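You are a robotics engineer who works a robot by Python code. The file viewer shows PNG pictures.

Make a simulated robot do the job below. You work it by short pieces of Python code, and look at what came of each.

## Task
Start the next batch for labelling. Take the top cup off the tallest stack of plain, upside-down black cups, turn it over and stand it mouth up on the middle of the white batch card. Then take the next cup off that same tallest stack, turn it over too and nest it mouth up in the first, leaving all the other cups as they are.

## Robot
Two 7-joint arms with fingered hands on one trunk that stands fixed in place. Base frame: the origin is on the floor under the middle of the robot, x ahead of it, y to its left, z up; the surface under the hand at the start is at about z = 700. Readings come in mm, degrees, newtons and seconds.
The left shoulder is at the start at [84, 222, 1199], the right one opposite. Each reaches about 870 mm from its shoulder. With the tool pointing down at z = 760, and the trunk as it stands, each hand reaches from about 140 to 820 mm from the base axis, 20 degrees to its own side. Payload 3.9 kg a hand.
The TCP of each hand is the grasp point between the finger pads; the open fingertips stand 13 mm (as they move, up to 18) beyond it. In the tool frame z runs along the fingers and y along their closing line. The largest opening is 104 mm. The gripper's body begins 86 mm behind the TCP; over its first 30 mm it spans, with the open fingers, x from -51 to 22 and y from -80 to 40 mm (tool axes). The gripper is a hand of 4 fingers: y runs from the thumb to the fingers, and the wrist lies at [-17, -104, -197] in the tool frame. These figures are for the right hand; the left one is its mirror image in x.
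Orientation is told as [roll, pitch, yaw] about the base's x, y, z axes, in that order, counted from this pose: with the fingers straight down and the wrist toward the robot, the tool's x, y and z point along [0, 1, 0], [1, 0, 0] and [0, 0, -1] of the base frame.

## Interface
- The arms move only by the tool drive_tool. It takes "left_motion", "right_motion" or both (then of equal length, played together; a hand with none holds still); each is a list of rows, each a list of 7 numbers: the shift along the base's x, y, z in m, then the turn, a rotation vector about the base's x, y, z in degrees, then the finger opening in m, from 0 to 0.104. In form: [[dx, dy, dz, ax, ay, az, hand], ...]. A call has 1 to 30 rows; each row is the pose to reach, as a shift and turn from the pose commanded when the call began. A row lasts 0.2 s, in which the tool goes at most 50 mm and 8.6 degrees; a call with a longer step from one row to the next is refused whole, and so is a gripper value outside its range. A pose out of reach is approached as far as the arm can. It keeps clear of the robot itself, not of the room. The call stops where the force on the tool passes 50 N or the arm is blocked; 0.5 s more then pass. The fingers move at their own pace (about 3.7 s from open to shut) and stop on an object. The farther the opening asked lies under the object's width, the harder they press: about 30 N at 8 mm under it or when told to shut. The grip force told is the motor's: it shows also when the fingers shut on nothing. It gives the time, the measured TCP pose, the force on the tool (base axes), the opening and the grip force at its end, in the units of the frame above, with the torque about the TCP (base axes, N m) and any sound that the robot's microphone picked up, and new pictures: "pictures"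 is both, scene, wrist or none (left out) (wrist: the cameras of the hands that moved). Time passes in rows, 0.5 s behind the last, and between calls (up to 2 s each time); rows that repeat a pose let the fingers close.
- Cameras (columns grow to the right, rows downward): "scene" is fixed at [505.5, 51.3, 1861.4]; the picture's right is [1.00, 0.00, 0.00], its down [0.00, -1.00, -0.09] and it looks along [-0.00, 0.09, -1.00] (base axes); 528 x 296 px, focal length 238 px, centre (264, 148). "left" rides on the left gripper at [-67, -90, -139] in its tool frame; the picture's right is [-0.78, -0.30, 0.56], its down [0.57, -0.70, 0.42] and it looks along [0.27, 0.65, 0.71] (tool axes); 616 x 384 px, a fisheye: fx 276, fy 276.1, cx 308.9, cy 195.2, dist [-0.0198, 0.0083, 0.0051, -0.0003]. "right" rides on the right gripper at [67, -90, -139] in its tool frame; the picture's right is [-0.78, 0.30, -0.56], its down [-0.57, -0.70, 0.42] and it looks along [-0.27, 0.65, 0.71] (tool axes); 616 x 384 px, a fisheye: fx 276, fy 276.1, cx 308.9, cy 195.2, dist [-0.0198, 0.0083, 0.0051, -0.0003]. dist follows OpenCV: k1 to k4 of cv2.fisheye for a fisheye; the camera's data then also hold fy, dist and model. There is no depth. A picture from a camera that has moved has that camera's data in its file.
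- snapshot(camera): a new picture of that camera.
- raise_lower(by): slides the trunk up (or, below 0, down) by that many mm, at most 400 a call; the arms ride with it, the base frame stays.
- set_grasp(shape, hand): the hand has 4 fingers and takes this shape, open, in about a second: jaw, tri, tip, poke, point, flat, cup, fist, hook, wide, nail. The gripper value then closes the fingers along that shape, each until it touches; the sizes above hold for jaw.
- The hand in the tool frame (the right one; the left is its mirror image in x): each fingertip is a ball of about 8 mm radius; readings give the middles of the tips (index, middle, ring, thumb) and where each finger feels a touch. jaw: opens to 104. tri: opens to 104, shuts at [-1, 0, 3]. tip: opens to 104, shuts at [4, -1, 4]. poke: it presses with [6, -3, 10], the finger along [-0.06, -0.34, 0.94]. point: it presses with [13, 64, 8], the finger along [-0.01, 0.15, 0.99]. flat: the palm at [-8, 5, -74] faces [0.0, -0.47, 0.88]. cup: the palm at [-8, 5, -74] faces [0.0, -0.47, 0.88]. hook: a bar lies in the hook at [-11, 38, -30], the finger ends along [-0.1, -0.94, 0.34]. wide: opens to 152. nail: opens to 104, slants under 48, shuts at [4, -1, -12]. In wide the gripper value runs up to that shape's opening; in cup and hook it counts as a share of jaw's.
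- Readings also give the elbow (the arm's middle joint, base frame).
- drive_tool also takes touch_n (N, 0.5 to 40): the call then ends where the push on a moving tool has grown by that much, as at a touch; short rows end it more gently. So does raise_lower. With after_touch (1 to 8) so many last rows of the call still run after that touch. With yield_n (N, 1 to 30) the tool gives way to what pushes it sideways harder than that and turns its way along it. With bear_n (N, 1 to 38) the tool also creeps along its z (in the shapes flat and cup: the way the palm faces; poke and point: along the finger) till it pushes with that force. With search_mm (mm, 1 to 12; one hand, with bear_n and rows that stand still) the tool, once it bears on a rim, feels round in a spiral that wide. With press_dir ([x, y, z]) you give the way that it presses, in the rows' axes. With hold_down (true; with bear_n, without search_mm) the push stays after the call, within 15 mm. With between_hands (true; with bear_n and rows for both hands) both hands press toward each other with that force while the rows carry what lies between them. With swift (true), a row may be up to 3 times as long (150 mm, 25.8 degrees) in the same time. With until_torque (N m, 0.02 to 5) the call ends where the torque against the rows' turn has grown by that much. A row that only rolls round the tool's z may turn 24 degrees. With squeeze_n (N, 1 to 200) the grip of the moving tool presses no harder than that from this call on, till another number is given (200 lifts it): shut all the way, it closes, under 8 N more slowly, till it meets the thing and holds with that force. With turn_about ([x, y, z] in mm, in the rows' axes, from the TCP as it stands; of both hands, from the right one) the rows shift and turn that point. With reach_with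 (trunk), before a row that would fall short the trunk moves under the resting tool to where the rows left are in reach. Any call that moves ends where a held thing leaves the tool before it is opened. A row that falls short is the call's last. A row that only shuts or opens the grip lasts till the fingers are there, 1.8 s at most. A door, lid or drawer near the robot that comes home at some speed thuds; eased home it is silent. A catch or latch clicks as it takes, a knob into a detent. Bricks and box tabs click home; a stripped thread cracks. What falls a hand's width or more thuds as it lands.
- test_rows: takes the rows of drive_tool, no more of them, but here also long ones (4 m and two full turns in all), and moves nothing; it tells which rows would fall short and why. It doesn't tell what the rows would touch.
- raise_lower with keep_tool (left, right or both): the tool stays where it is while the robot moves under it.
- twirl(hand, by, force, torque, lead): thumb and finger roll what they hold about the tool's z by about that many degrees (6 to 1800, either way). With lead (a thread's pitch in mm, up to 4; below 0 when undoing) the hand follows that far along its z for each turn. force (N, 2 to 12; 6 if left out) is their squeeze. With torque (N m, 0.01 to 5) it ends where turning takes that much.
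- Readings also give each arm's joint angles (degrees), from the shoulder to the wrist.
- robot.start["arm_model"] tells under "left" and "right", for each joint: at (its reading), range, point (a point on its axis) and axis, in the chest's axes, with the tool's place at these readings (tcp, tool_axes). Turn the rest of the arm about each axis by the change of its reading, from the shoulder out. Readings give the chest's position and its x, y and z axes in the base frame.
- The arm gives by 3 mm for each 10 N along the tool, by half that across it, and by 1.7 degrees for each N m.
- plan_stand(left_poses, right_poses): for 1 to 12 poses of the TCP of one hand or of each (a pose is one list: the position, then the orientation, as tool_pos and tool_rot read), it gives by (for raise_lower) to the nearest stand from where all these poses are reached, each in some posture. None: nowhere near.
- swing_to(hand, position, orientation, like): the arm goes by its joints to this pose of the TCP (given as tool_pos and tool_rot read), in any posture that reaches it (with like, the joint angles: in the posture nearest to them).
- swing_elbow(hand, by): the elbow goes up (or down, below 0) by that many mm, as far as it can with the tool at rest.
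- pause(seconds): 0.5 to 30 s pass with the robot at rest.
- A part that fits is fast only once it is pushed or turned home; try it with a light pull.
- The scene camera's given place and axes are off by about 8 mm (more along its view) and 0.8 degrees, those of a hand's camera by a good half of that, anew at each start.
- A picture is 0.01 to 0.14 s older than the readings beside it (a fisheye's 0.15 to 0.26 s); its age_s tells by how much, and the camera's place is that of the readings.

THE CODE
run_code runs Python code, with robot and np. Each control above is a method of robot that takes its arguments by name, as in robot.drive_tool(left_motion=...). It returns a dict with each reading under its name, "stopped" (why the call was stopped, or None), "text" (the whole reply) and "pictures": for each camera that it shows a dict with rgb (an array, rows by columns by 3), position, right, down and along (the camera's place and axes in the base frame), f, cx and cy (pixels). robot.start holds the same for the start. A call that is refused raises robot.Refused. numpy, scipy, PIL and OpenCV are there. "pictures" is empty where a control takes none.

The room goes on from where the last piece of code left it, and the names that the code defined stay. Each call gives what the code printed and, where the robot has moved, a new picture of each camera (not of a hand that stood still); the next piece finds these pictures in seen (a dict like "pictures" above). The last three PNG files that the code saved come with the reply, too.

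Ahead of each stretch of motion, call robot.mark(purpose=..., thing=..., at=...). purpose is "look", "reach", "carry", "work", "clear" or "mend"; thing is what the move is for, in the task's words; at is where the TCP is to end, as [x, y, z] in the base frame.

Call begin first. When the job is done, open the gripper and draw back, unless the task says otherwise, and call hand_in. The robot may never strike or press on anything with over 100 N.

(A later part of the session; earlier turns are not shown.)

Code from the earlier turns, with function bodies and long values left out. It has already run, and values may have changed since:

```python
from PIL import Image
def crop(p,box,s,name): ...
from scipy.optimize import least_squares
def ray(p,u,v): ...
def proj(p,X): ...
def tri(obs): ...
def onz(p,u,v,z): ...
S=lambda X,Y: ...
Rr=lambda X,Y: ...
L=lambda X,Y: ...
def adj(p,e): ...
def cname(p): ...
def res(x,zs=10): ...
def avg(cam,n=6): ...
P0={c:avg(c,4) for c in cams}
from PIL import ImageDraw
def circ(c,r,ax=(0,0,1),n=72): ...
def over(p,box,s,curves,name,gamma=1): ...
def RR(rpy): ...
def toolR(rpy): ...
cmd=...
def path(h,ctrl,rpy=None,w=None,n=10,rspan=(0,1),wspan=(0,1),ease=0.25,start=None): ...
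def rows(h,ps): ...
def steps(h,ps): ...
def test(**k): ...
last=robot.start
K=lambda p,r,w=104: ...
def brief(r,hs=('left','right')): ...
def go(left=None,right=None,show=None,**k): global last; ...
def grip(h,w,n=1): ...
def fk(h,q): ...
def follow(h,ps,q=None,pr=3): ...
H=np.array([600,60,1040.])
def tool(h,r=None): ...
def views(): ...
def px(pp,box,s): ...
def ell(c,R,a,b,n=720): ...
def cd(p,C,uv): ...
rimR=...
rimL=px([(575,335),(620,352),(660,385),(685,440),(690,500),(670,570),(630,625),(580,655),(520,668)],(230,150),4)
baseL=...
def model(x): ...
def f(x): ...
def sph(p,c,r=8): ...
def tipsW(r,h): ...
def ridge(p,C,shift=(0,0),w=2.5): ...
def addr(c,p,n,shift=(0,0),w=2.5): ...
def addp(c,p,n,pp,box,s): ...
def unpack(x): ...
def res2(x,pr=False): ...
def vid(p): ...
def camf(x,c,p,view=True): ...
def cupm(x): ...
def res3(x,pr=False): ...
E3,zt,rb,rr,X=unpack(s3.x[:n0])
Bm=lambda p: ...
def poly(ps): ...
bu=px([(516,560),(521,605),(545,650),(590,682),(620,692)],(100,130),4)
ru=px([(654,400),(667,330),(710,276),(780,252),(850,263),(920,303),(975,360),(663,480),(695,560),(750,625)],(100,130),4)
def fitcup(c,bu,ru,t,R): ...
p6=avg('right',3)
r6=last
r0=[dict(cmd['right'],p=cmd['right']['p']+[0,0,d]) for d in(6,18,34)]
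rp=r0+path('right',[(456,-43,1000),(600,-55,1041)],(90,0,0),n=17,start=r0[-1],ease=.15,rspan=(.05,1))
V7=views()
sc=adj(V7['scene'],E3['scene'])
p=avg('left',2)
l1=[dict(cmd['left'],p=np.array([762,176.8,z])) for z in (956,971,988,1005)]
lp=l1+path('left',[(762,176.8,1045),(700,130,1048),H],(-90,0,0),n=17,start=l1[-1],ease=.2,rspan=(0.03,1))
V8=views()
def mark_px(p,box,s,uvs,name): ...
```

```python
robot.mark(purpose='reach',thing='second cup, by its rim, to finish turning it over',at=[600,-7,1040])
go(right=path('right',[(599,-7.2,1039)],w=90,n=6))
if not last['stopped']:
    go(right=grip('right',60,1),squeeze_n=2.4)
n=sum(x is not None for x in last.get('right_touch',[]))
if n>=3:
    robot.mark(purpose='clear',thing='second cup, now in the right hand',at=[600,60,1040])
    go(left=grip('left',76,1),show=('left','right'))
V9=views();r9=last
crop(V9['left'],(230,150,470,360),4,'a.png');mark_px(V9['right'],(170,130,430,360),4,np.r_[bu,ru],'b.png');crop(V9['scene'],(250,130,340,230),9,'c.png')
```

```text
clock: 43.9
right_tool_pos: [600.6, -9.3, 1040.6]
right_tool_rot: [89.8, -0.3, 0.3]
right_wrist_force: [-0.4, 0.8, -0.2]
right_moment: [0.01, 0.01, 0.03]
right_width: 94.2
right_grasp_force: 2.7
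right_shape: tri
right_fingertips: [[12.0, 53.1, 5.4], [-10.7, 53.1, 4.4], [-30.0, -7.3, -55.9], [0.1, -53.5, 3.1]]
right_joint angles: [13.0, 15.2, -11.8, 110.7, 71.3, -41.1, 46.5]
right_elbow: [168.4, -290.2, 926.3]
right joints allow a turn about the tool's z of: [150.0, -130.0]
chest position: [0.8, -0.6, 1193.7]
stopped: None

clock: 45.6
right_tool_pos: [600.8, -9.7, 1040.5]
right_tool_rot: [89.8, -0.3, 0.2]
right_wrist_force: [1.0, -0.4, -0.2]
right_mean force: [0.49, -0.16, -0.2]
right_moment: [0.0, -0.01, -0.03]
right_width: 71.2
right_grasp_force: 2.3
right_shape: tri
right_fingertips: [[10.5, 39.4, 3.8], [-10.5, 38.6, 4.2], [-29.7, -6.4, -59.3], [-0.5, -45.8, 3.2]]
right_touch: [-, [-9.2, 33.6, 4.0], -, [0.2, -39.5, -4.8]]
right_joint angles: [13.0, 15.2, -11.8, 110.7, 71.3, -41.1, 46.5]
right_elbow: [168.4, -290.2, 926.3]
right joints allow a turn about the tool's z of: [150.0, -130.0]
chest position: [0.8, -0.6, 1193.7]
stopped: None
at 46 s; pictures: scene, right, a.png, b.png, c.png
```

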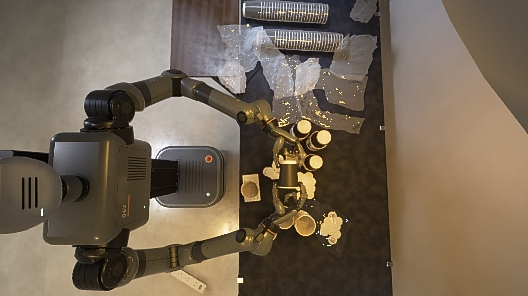

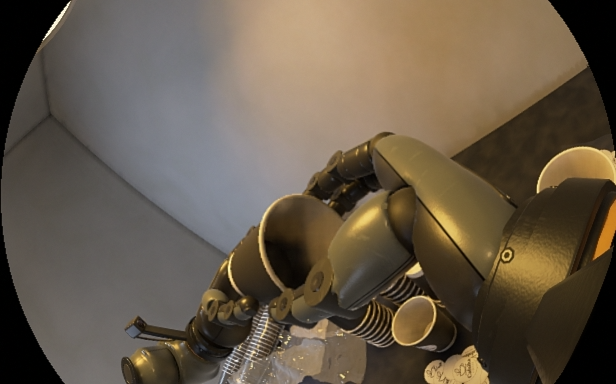

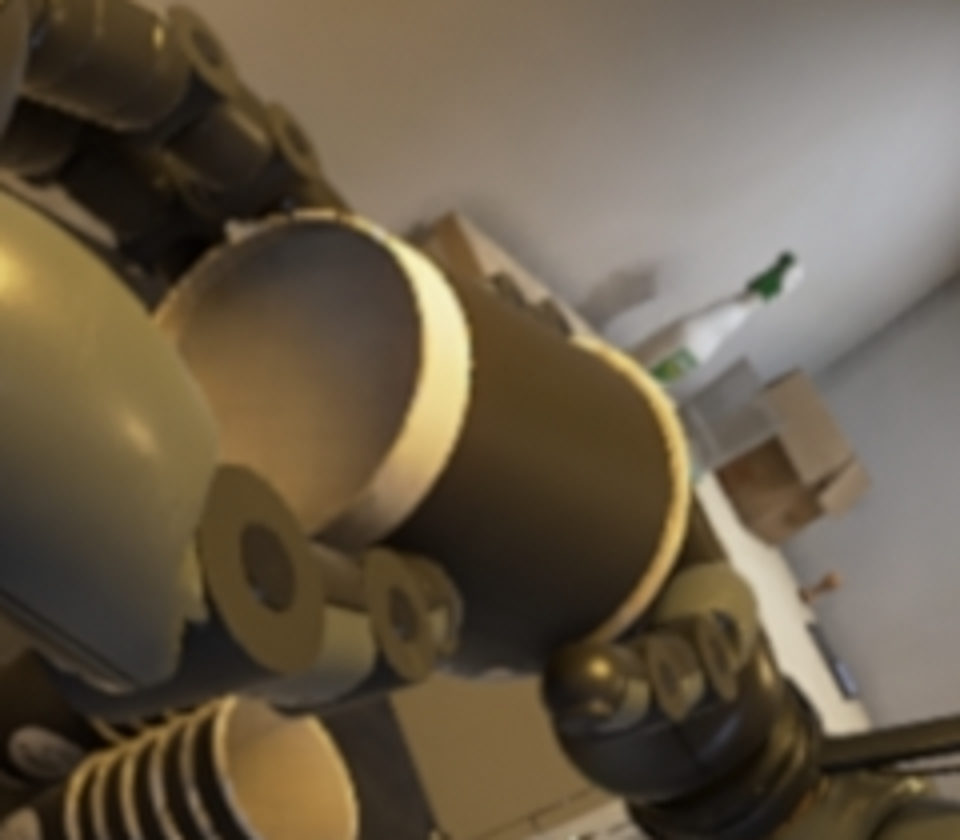

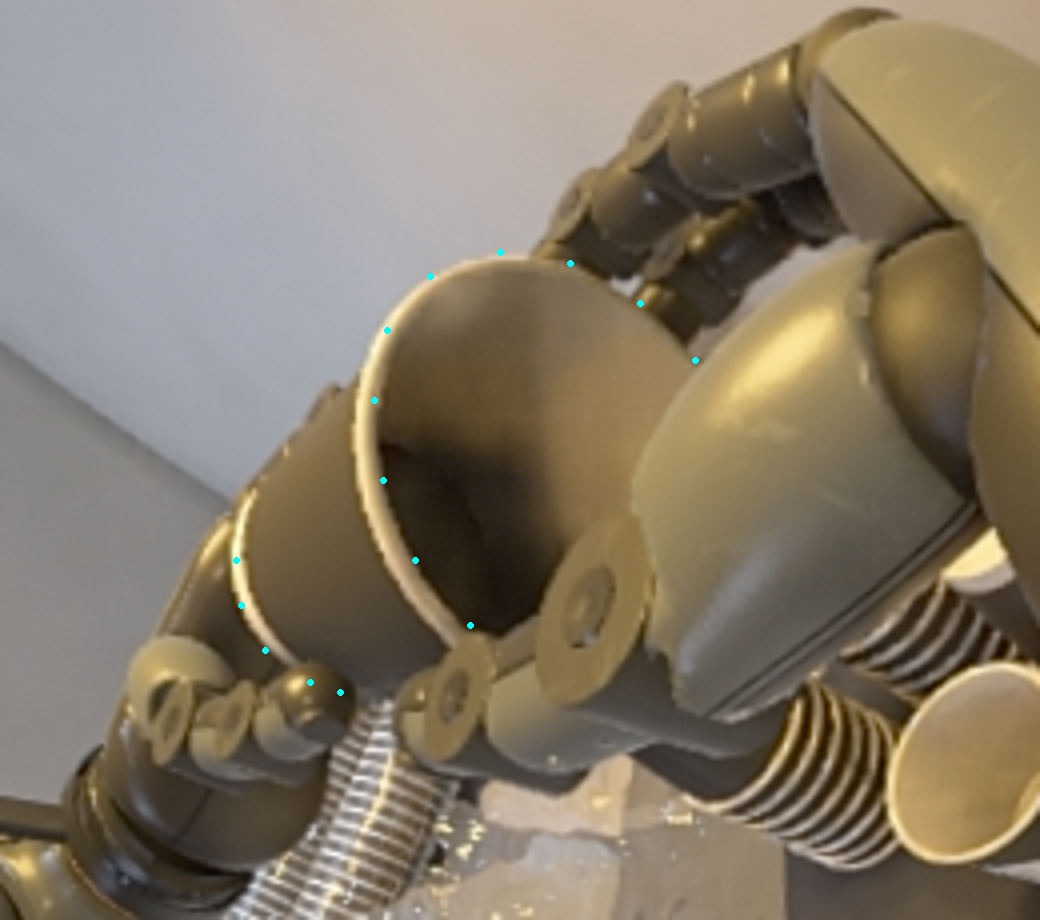

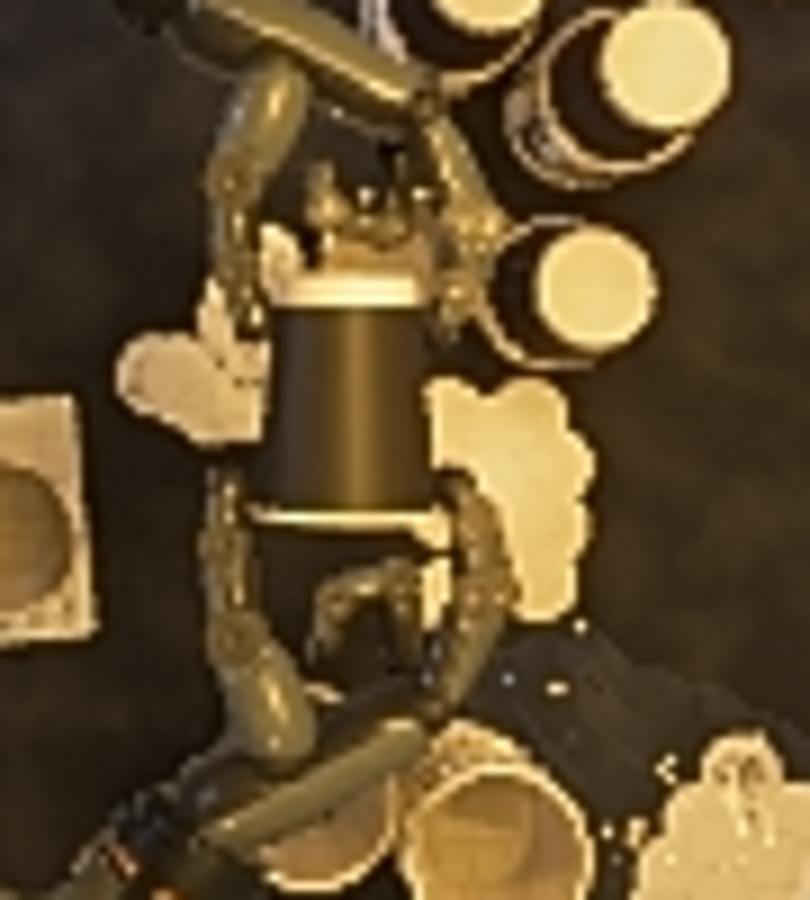

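```python
robot.mark(purpose='clear',thing='second cup, now in the right hand',at=[600,60,1040])
go(left=grip('left',76,1),show=('left','right'))
V9=views();r9=last
crop(V9['left'],(230,150,470,360),4,'a.png');mark_px(V9['right'],(170,130,430,360),4,np.r_[bu,ru],'b.png');crop(V9['scene'],(250,130,340,230),9,'c.png')
```

```text
clock: 47.0
left_tool_pos: [599.7, 60.3, 1040.0]
left_tool_rot: [-90.2, 0.3, 0.0]
left_wrist_force: [0.3, 0.0, -0.4]
left_mean force: [-0.36, 0.23, 0.06]
left_moment: [-0.04, -0.01, 0.0]
left_width: 76.3
left_grasp_force: 0.0
left_shape: tri
left_fingertips: [[-10.7, 46.1, 4.3], [10.6, 46.2, 4.5], [30.2, -7.2, -55.1], [0.7, -47.2, 2.7]]
left_joint angles: [13.8, 35.2, -15.3, 111.3, 90.3, -30.5, 44.7]
left_elbow: [168.1, 378.5, 967.8]
right_tool_pos: [600.5, -9.6, 1040.5]
right_tool_rot: [89.8, -0.2, 0.3]
right_wrist_force: [0.2, 0.1, 0.5]
right_mean force: [0.48, 0.08, 0.1]
right_moment: [0.01, 0.0, 0.05]
right_width: 68.8
right_grasp_force: 2.0
right_shape: tri
right_fingertips: [[10.5, 39.4, 3.8], [-10.5, 38.6, 4.2], [-29.7, -6.4, -59.3], [-0.5, -45.8, 3.2]]
right_touch: [[8.3, 34.2, -2.7], [-8.6, 32.9, 4.1], -, [0.2, -38.7, -5.8]]
right_joint angles: [13.0, 15.2, -11.8, 110.8, 71.3, -41.1, 46.5]
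right_elbow: [168.4, -290.2, 926.3]
left joints allow a turn about the tool's z of: [120.0, -170.0]
chest position: [0.8, -0.6, 1193.7]
stopped: None
at 47 s; pictures: scene, left, a.png, b.png, c.png
```

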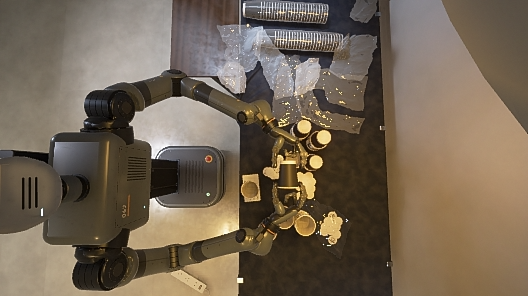

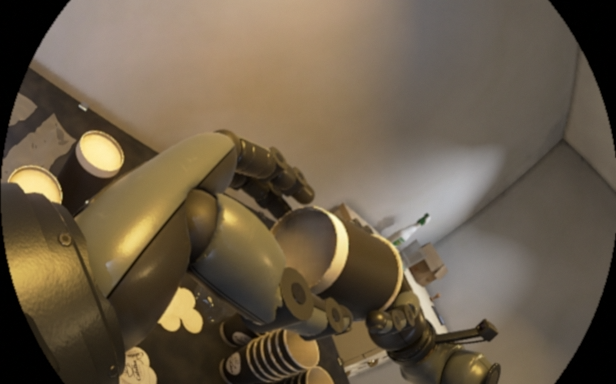

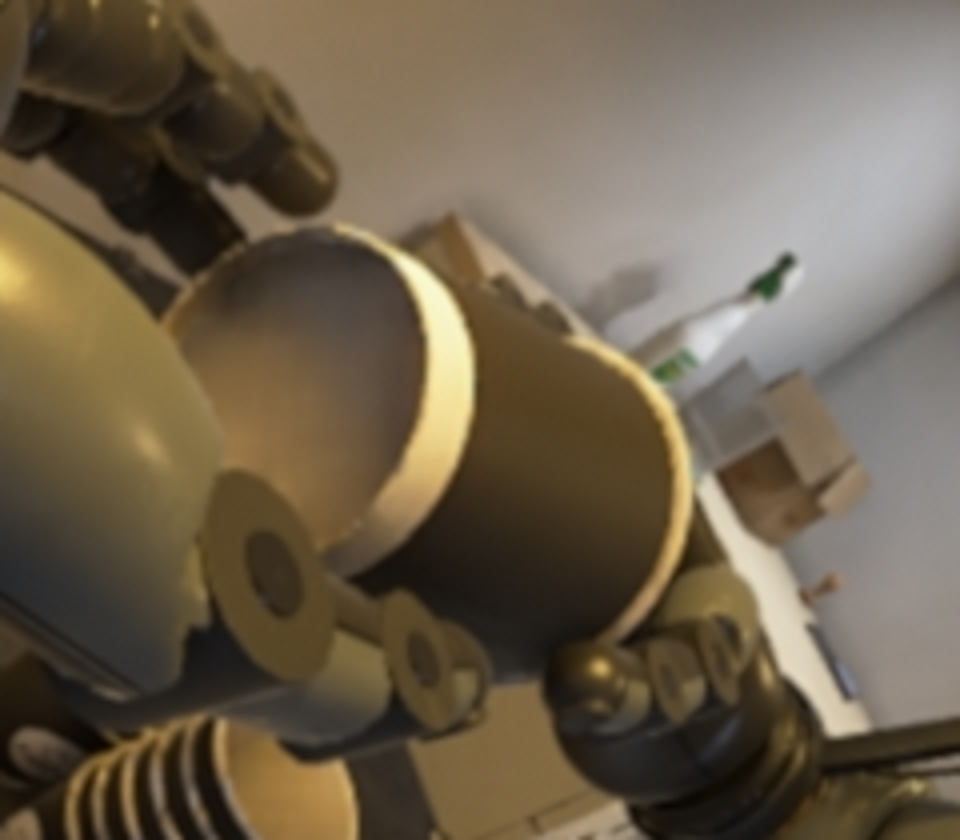

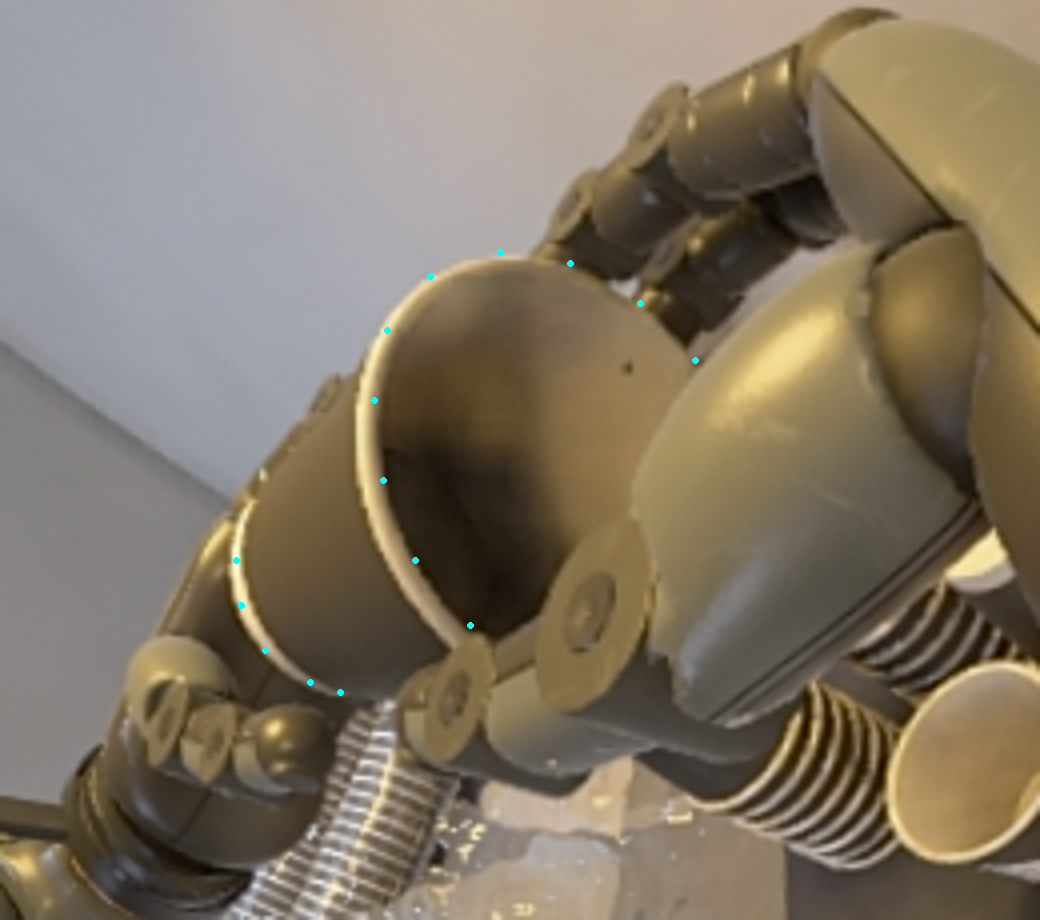

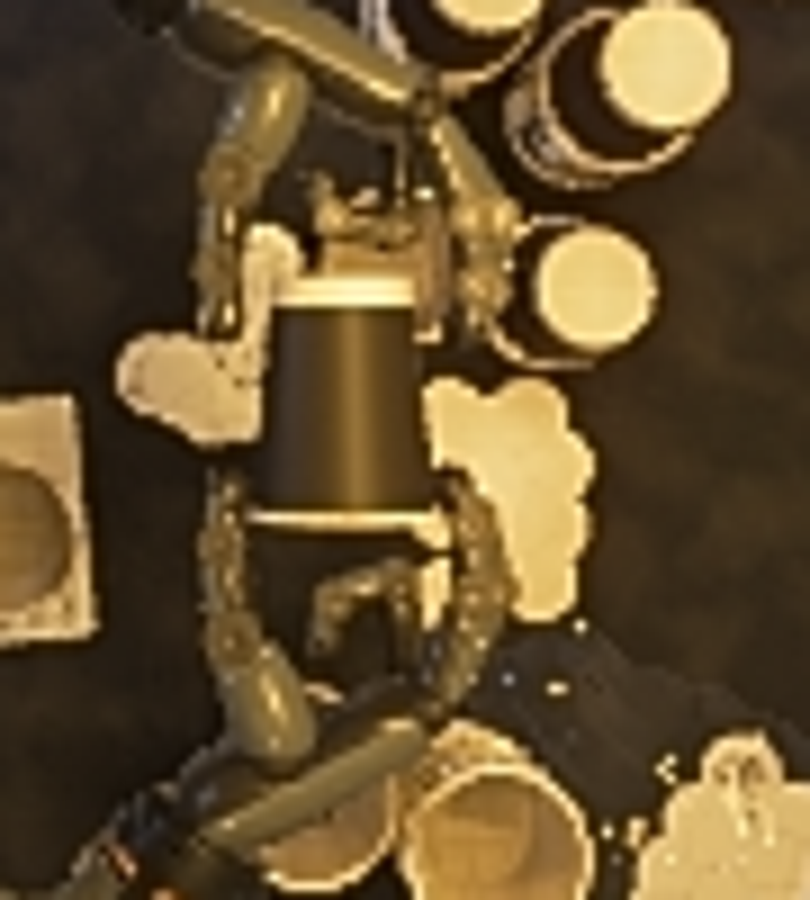

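```python
l0=[dict(cmd['left'],p=cmd['left']['p']+[0,d,0]) for d in(4,12,23)]
r0=[dict(cmd['right'],p=cmd['right']['p']+[0,-d,0]) for d in(3,9,17)]
lp=l0+path('left',[(600,130,1040),(560,220,1060)],n=18,start=l0[-1],ease=.1)
rp=r0+path('right',[(599,-60,1039),(456,-41.5,1020),(456,-41.5,886)],(0,0,0),n=18,start=r0[-1],ease=.2,rspan=(0,.9))
print(steps('left',lp),steps('right',rp));test(left=lp,right=rp)
robot.mark(purpose='carry',thing='second cup, mouth up into the first cup',at=[456,-41,802])
go(left=lp,right=rp,show=('right',))
V10=views();r10=last
t,R=tool('right');c10=adj(V10['right'],E3['right'])
cv=[circ((455.5,-43,789),37.6),circ((455.5,-43,700),28)]
over(c10,(150,150,400,384),4,cv,'a.png',.7)
```

```text
(np.float64(11.0), np.float64(0.0)) (np.float64(15.935753116361289), np.float64(6.693474874211196))
every row is in reach
left fingertips at the last pose, as now bent (base frame): [[606.0, 216.0, 1071.0], [606.0, 216.0, 1049.0], [553.0, 275.0, 1030.0], [513.0, 217.0, 1060.0]]
right fingertips at the last pose, as now bent (base frame): [[495.0, -33.0, 883.0], [496.0, -54.0, 883.0], [451.0, -73.0, 947.0], [410.0, -43.0, 885.0]]
clock: 51.7
right_tool_pos: [456.1, -43.4, 886.8]
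right_tool_rot: [-0.4, 0.1, 0.2]
right_wrist_force: [0.3, 0.3, -0.3]
right_moment: [0.0, 0.0, -0.02]
right_width: 68.8
right_grasp_force: 2.1
right_shape: tri
right_fingertips: [[10.5, 39.4, 3.8], [-10.5, 38.6, 4.2], [-29.7, -6.4, -59.3], [-0.5, -45.8, 3.2]]
right_touch: [[7.6, 33.7, -2.0], [-8.3, 33.1, 2.7], -, [-0.4, -39.0, -5.6]]
right_joint angles: [25.0, 35.6, -57.2, 129.4, 5.6, -95.2, 70.2]
right_elbow: [211.7, -363.5, 979.5]
left joints allow a turn about the tool's z of: [110.0, -150.0]
right joints allow a turn about the tool's z of: [40.0, -260.0]
chest position: [0.8, -0.6, 1192.9]
stopped: None
at 52 s; pictures: scene, right, left, a.png
```

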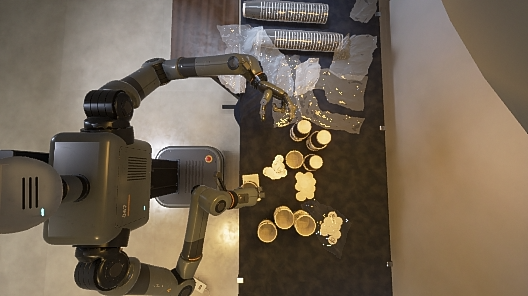

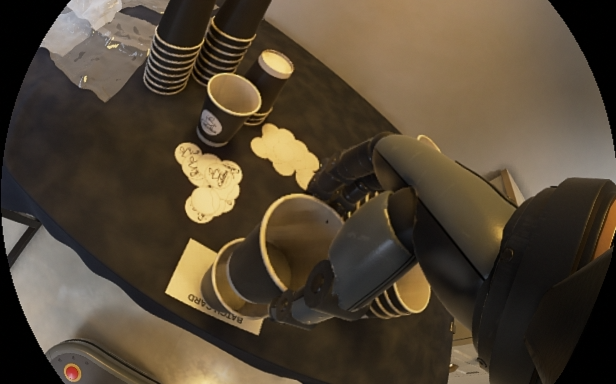

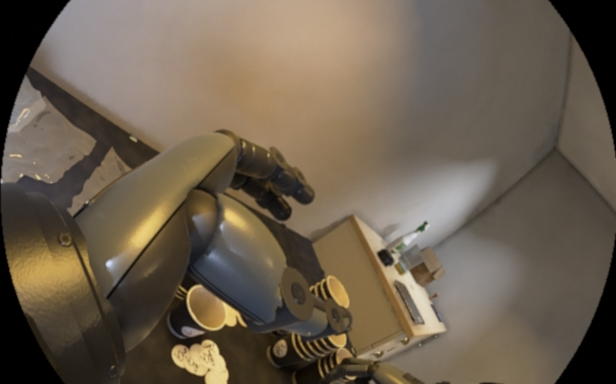

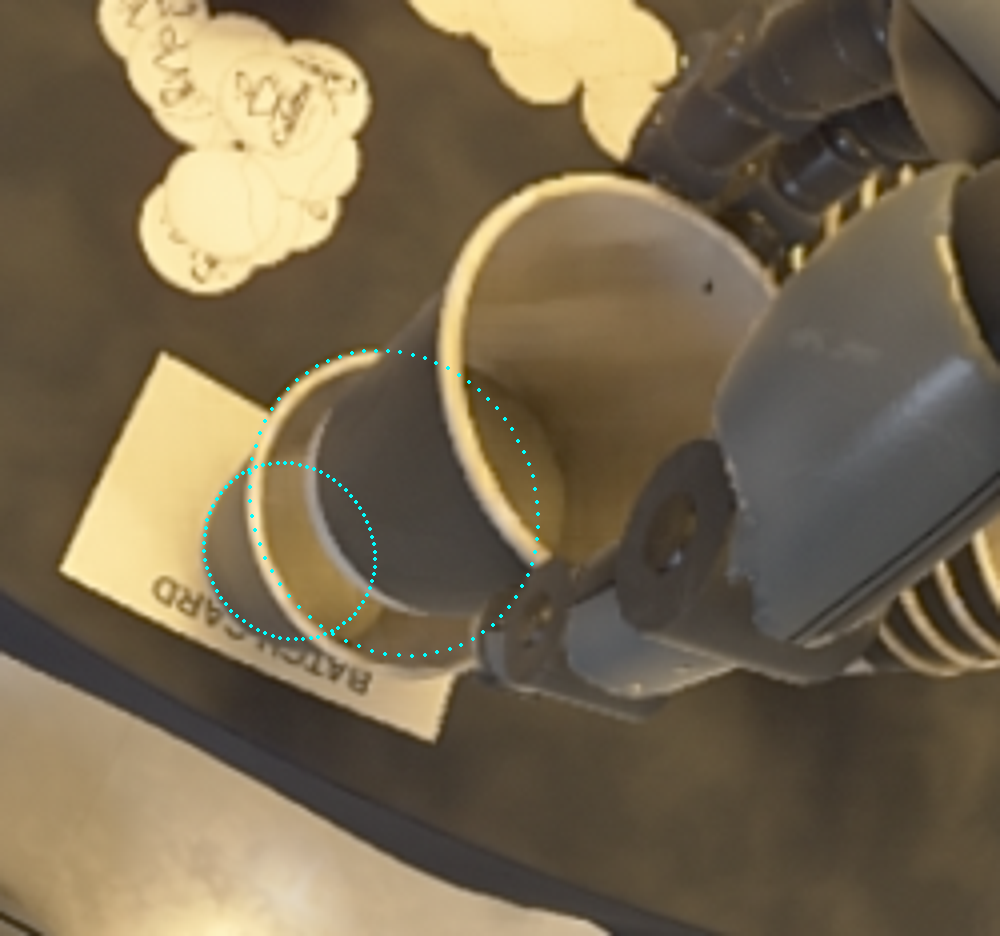

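```python
bu2=px([(313,440),(308,490),(320,540),(350,582),(385,605),(420,613)],(150,150),4)
ru2=px([(449,340),(461,268),(505,207),(580,181),(650,192),(720,232),(770,290),(457,420),(490,500),(540,560)],(150,150),4)
B2,M2=fitcup(c10,bu2,ru2,t,R)
r1u=px([(375,357),(330,367),(290,395),(262,440),(254,495),(264,560),(292,615),(330,650),(380,672),(430,675),(465,664)],(150,150),4)
s=least_squares(lambda x:np.r_[cd(c10,circ(x[:3],x[3],n=300),r1u)/.4,(x[2]-789)/1.5],[455,-43,789,37.6]);print(s.x,s.cost)
t6,R6=tool('right',r6)
fitcup(adj(p6,E3['right']),px([(316,480),(322,530),(345,570),(385,602),(420,618)],(150,150),4),px([(453,340),(467,270),(510,205),(590,172),(660,182),(725,220),(780,275),(462,430),(500,520),(560,580)],(150,150),4),t6,R6);
```

```text
[-1.72 -0.6  -3.86  0.35  1.62  1.16] 3.6633739302297164 base [454.81 -43.15 801.2 ] rim [455.51 -45.04 890.68]
[453.92 -46.23 789.    39.4 ] 5.76246148951649
[-0.63 -1.08 -8.84  0.92 -0.69 -3.63] 7.256650986098676 base [453.42 -42.33 701.84] rim [454.7  -41.72 791.33]
at 52 s; pictures: none, as the robot has not moved
```

```python
robot.mark(purpose='carry',thing='second cup, nested mouth up in the first',at=[455.5,-42,801])
zs=list(np.arange(881,810,-5.))+[807.5,805,803,801.5,800,798.5,797]
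ps=[dict(cmd['right'],p=np.array([455.5,-41.3,z])) for z in zs]
go(right=ps,touch_n=1.5)
p11=avg('right',3);r11=last;mark_px(p11,(150,150,400,384),4,ru2,'a.png')
```

```text
clock: 56.3
right_tool_pos: [456.7, -41.3, 802.3]
right_tool_rot: [-0.4, 0.1, 0.2]
right_wrist_force: [0.1, -0.2, 0.8]
right_moment: [0.01, 0.0, 0.02]
right_width: 68.8
right_grasp_force: 2.5
right_shape: tri
right_fingertips: [[10.5, 39.4, 3.8], [-10.5, 38.6, 4.2], [-29.7, -6.4, -59.3], [-0.5, -45.8, 3.2]]
right_touch: [[8.3, 34.0, 1.8], [-8.2, 32.9, 4.2], -, [-0.2, -40.6, -4.6]]
right_joint angles: [20.6, 36.0, -63.1, 119.7, -1.4, -83.0, 73.8]
right_elbow: [188.6, -363.4, 969.7]
right joints allow a turn about the tool's z of: [60.0, -260.0]
chest position: [0.7, -0.5, 1193.1]
stopped in row 21 (right hand): the force on the tool changed by as much as was asked; the commanded pose now lies on the row's line, as far along as the tool got
stopped: stopped in row 21 (right hand): the force on the tool changed by as much as was asked; the commanded pose now lies on the row's line, as far along as the tool got
at 56 s; pictures: scene, right, a.png
```

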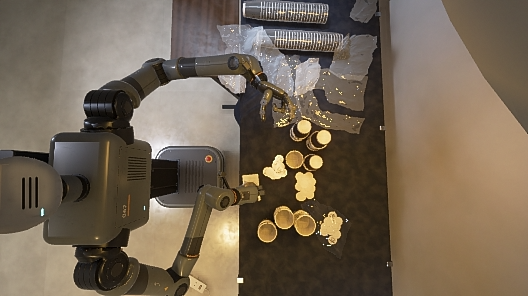

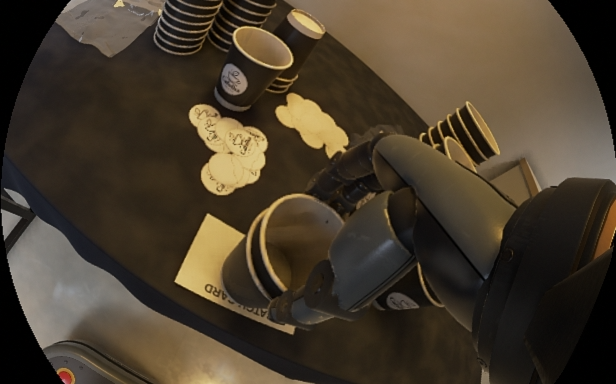

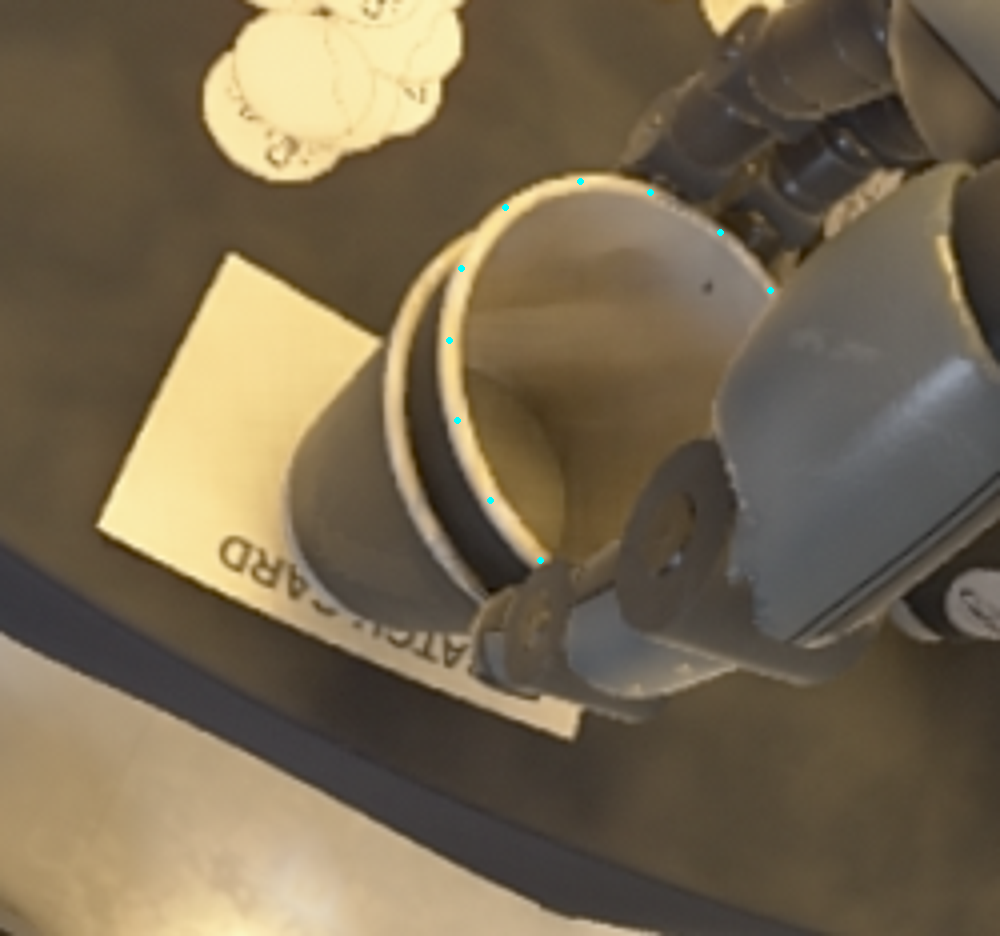

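```python
robot.mark(purpose='clear',thing='the two nested cups on the batch card',at=[430,-130,990])
go(right=grip('right',98,1))
p12=avg('right',2);mark_px(p12,(150,150,400,384),4,ru2,'a.png')
if last['right_width']>88 and not last['stopped']:
    r0=[dict(cmd['right'],p=cmd['right']['p']+[0,0,d]) for d in(6,18,34)]
    rp=r0+path('right',[(456,-42,920),(430,-130,990)],n=9,start=r0[-1],ease=.15)
    test(right=rp);go(right=rp)
V13=views()
crop(V13['right'],(40,60,340,384),4,'b.png')
a=np.concatenate([P0['scene']['rgb'][105:255,230:360],V13['scene']['rgb'][105:255,230:360]],1)
Image.fromarray(a.astype('uint8')).resize((260*6,150*6),Image.BICUBIC).save('c.png')
```

```text
clock: 57.7
right_tool_pos: [456.8, -41.3, 802.2]
right_tool_rot: [-0.4, 0.1, 0.2]
right_wrist_force: [0.2, 0.6, -0.9]
right_mean force: [-0.13, 0.1, 0.11]
right_moment: [-0.02, 0.0, -0.02]
right_width: 96.4
right_grasp_force: 0.2
right_shape: tri
right_fingertips: [[12.3, 56.1, 4.0], [-10.5, 57.0, 4.5], [-30.0, -7.2, -53.4], [-0.4, -58.3, 0.0]]
right_joint angles: [20.6, 36.0, -63.1, 119.7, -1.4, -83.0, 73.8]
right_elbow: [188.6, -363.4, 969.7]
right joints allow a turn about the tool's z of: [60.0, -260.0]
chest position: [0.8, -0.5, 1193.1]
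stopped: None

every row is in reach
right fingertips at the last pose, as now bent (base frame): [[485.0, -119.0, 987.0], [486.0, -142.0, 987.0], [423.0, -161.0, 1045.0], [371.0, -132.0, 990.0]]
clock: 60.7
right_tool_pos: [429.2, -131.9, 992.3]
right_tool_rot: [-0.3, 0.1, 0.2]
right_wrist_force: [-0.9, 0.3, 0.1]
right_moment: [-0.01, 0.01, 0.0]
right_width: 96.4
right_grasp_force: 0.1
right_shape: tri
right_fingertips: [[12.3, 56.1, 4.0], [-10.5, 57.0, 4.5], [-30.0, -7.2, -53.4], [0.3, -58.2, 1.8]]
right_joint angles: [10.4, 16.2, -29.8, 143.9, -2.1, -113.7, 35.0]
right_elbow: [148.7, -287.5, 920.5]
right joints allow a turn about the tool's z of: [0.0, -260.0]
chest position: [0.4, 0.1, 1192.9]
stopped: None
at 61 s; pictures: scene, right, a.png, b.png, c.png
```

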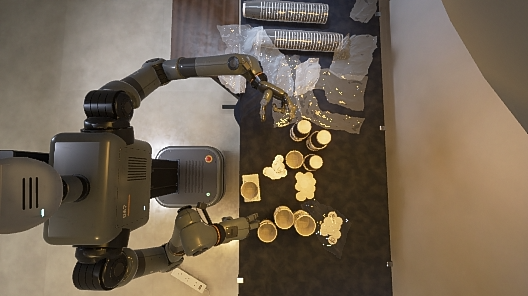

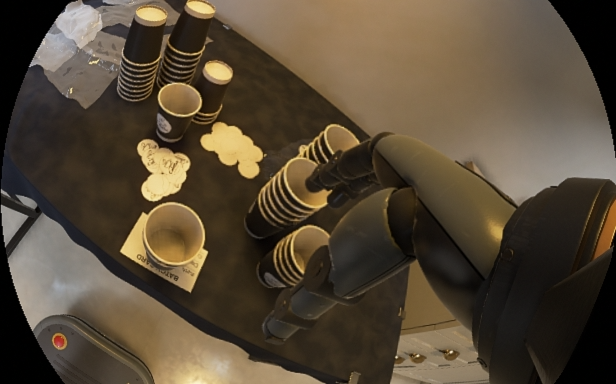

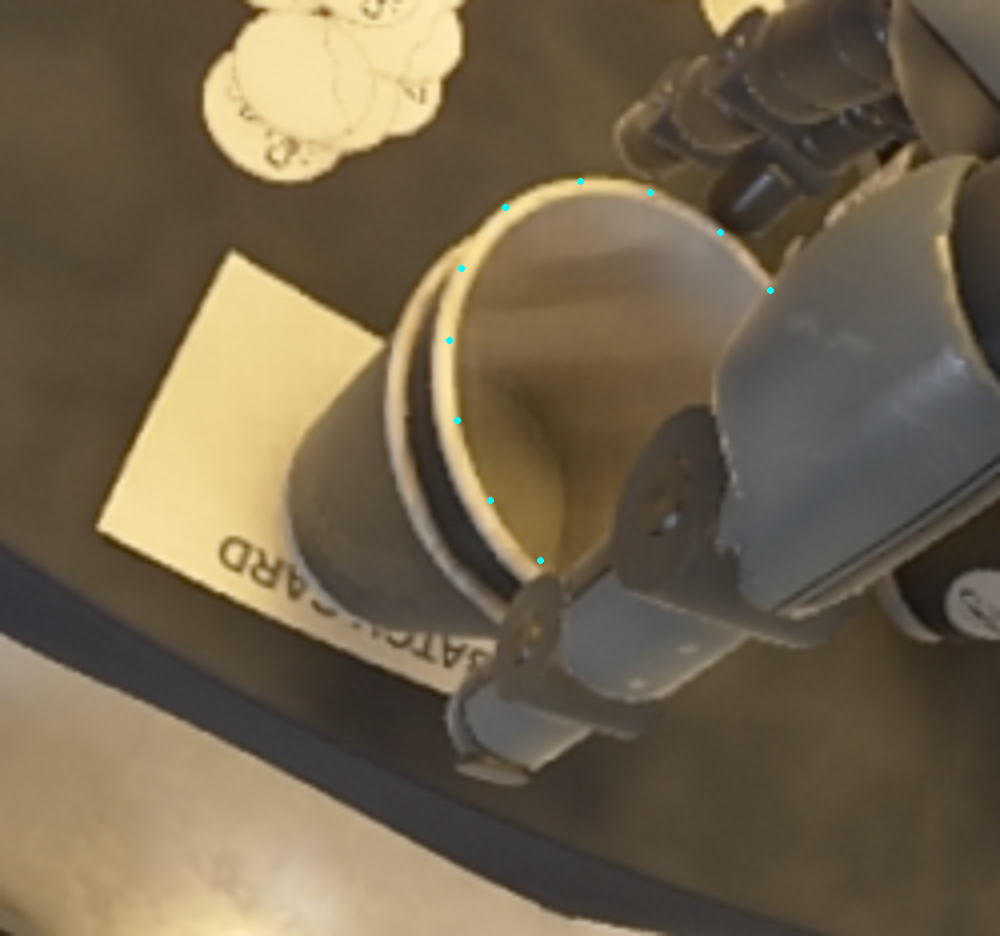

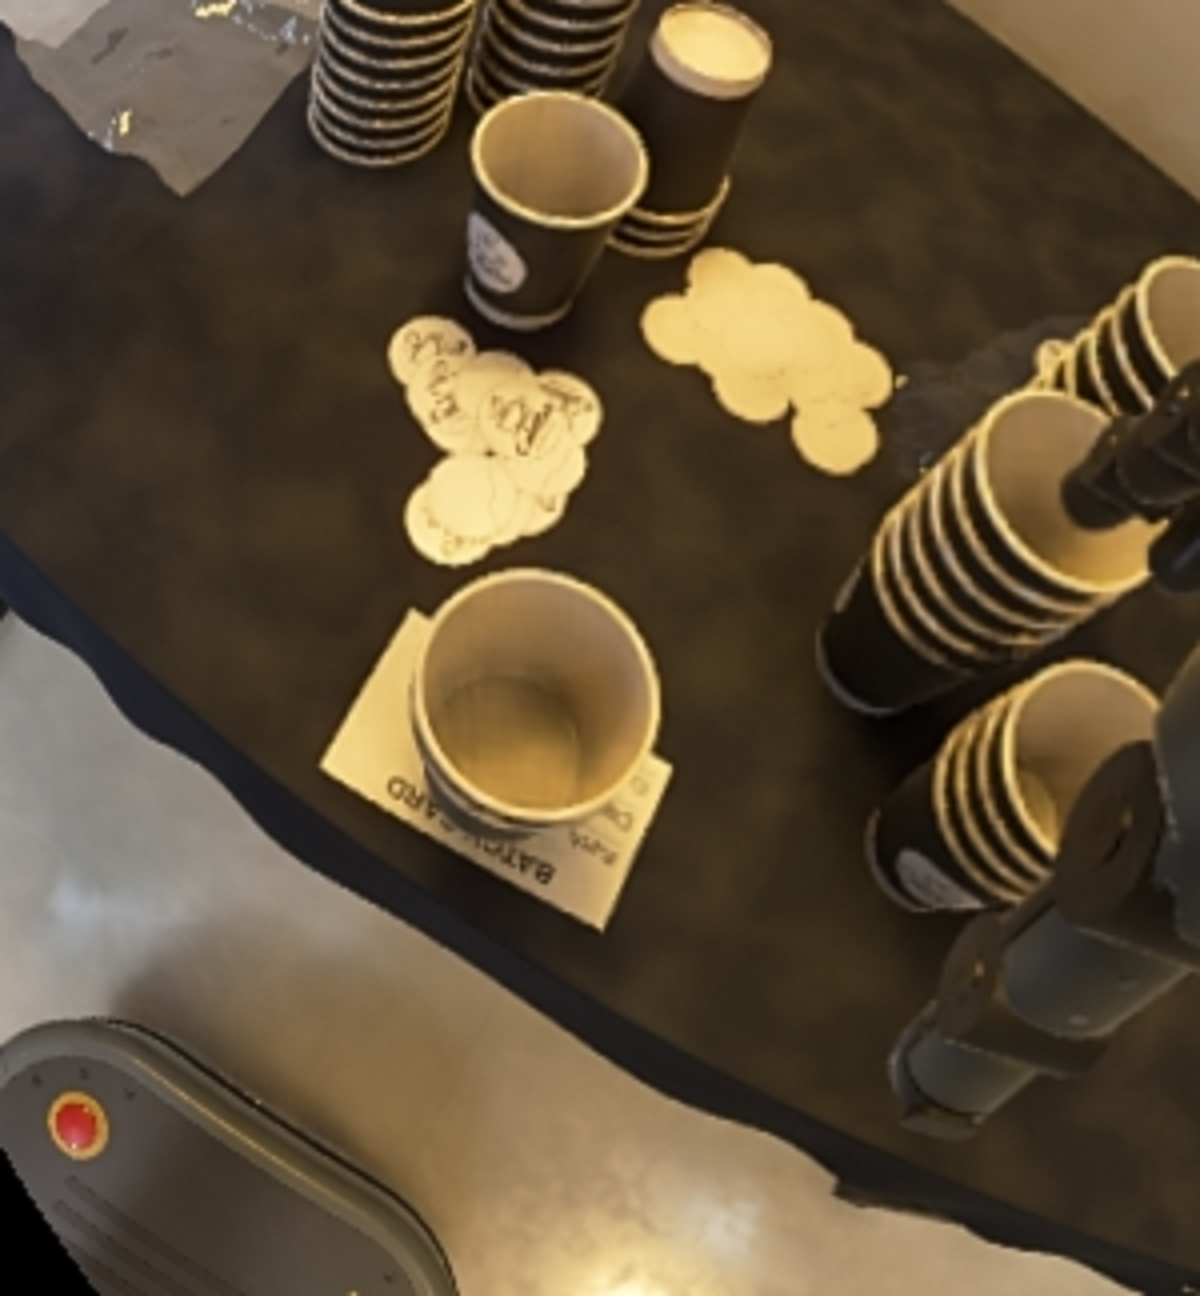

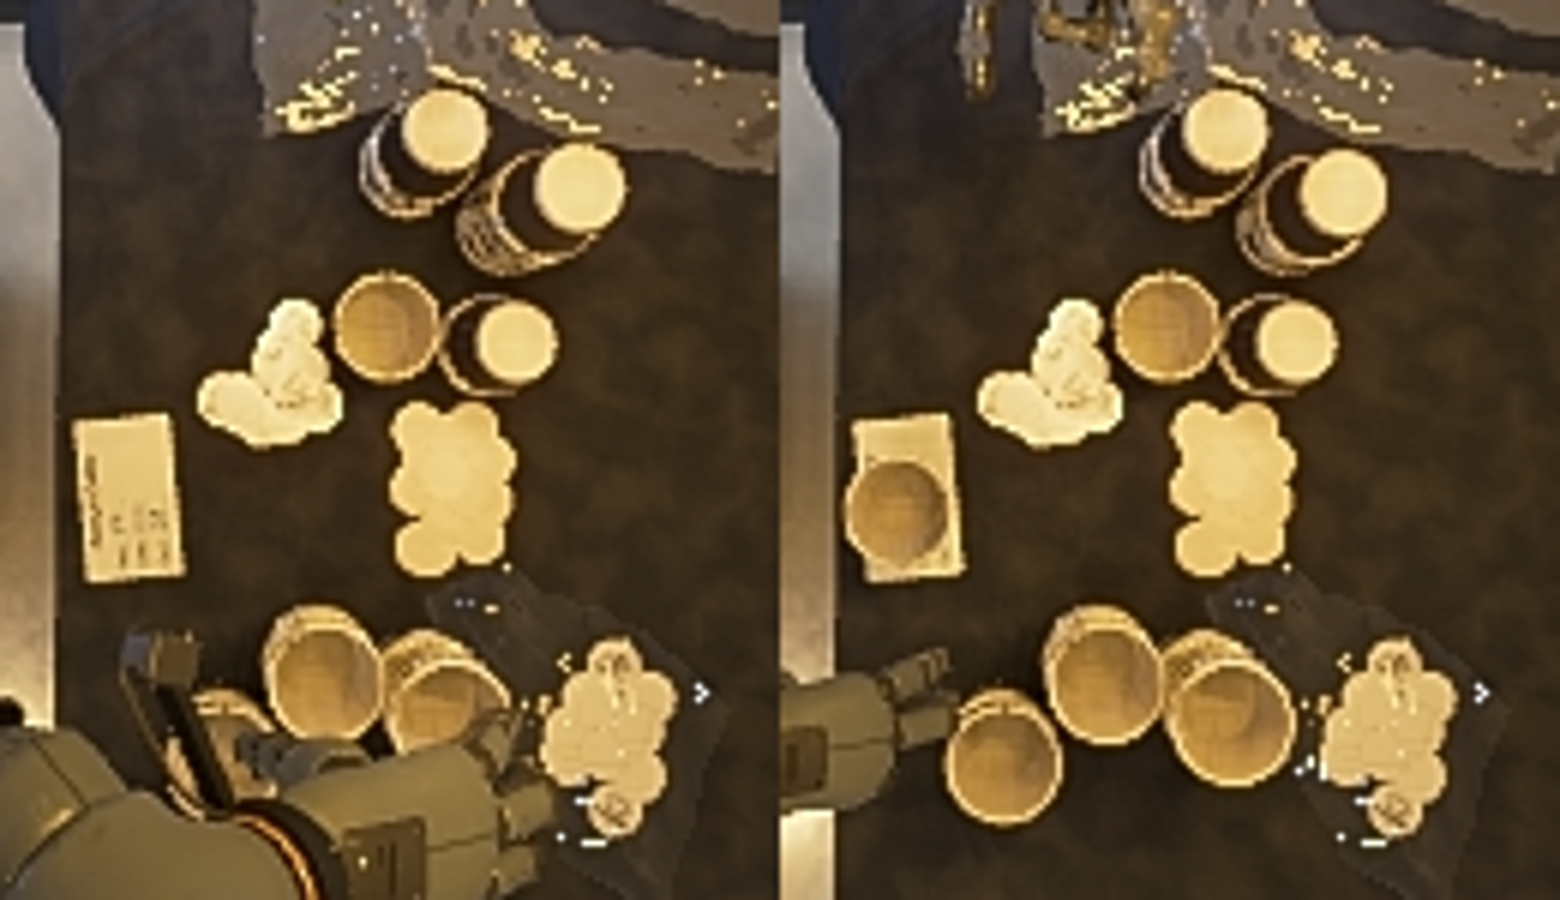

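Request:
hand_in()

```text
Handed in.
```

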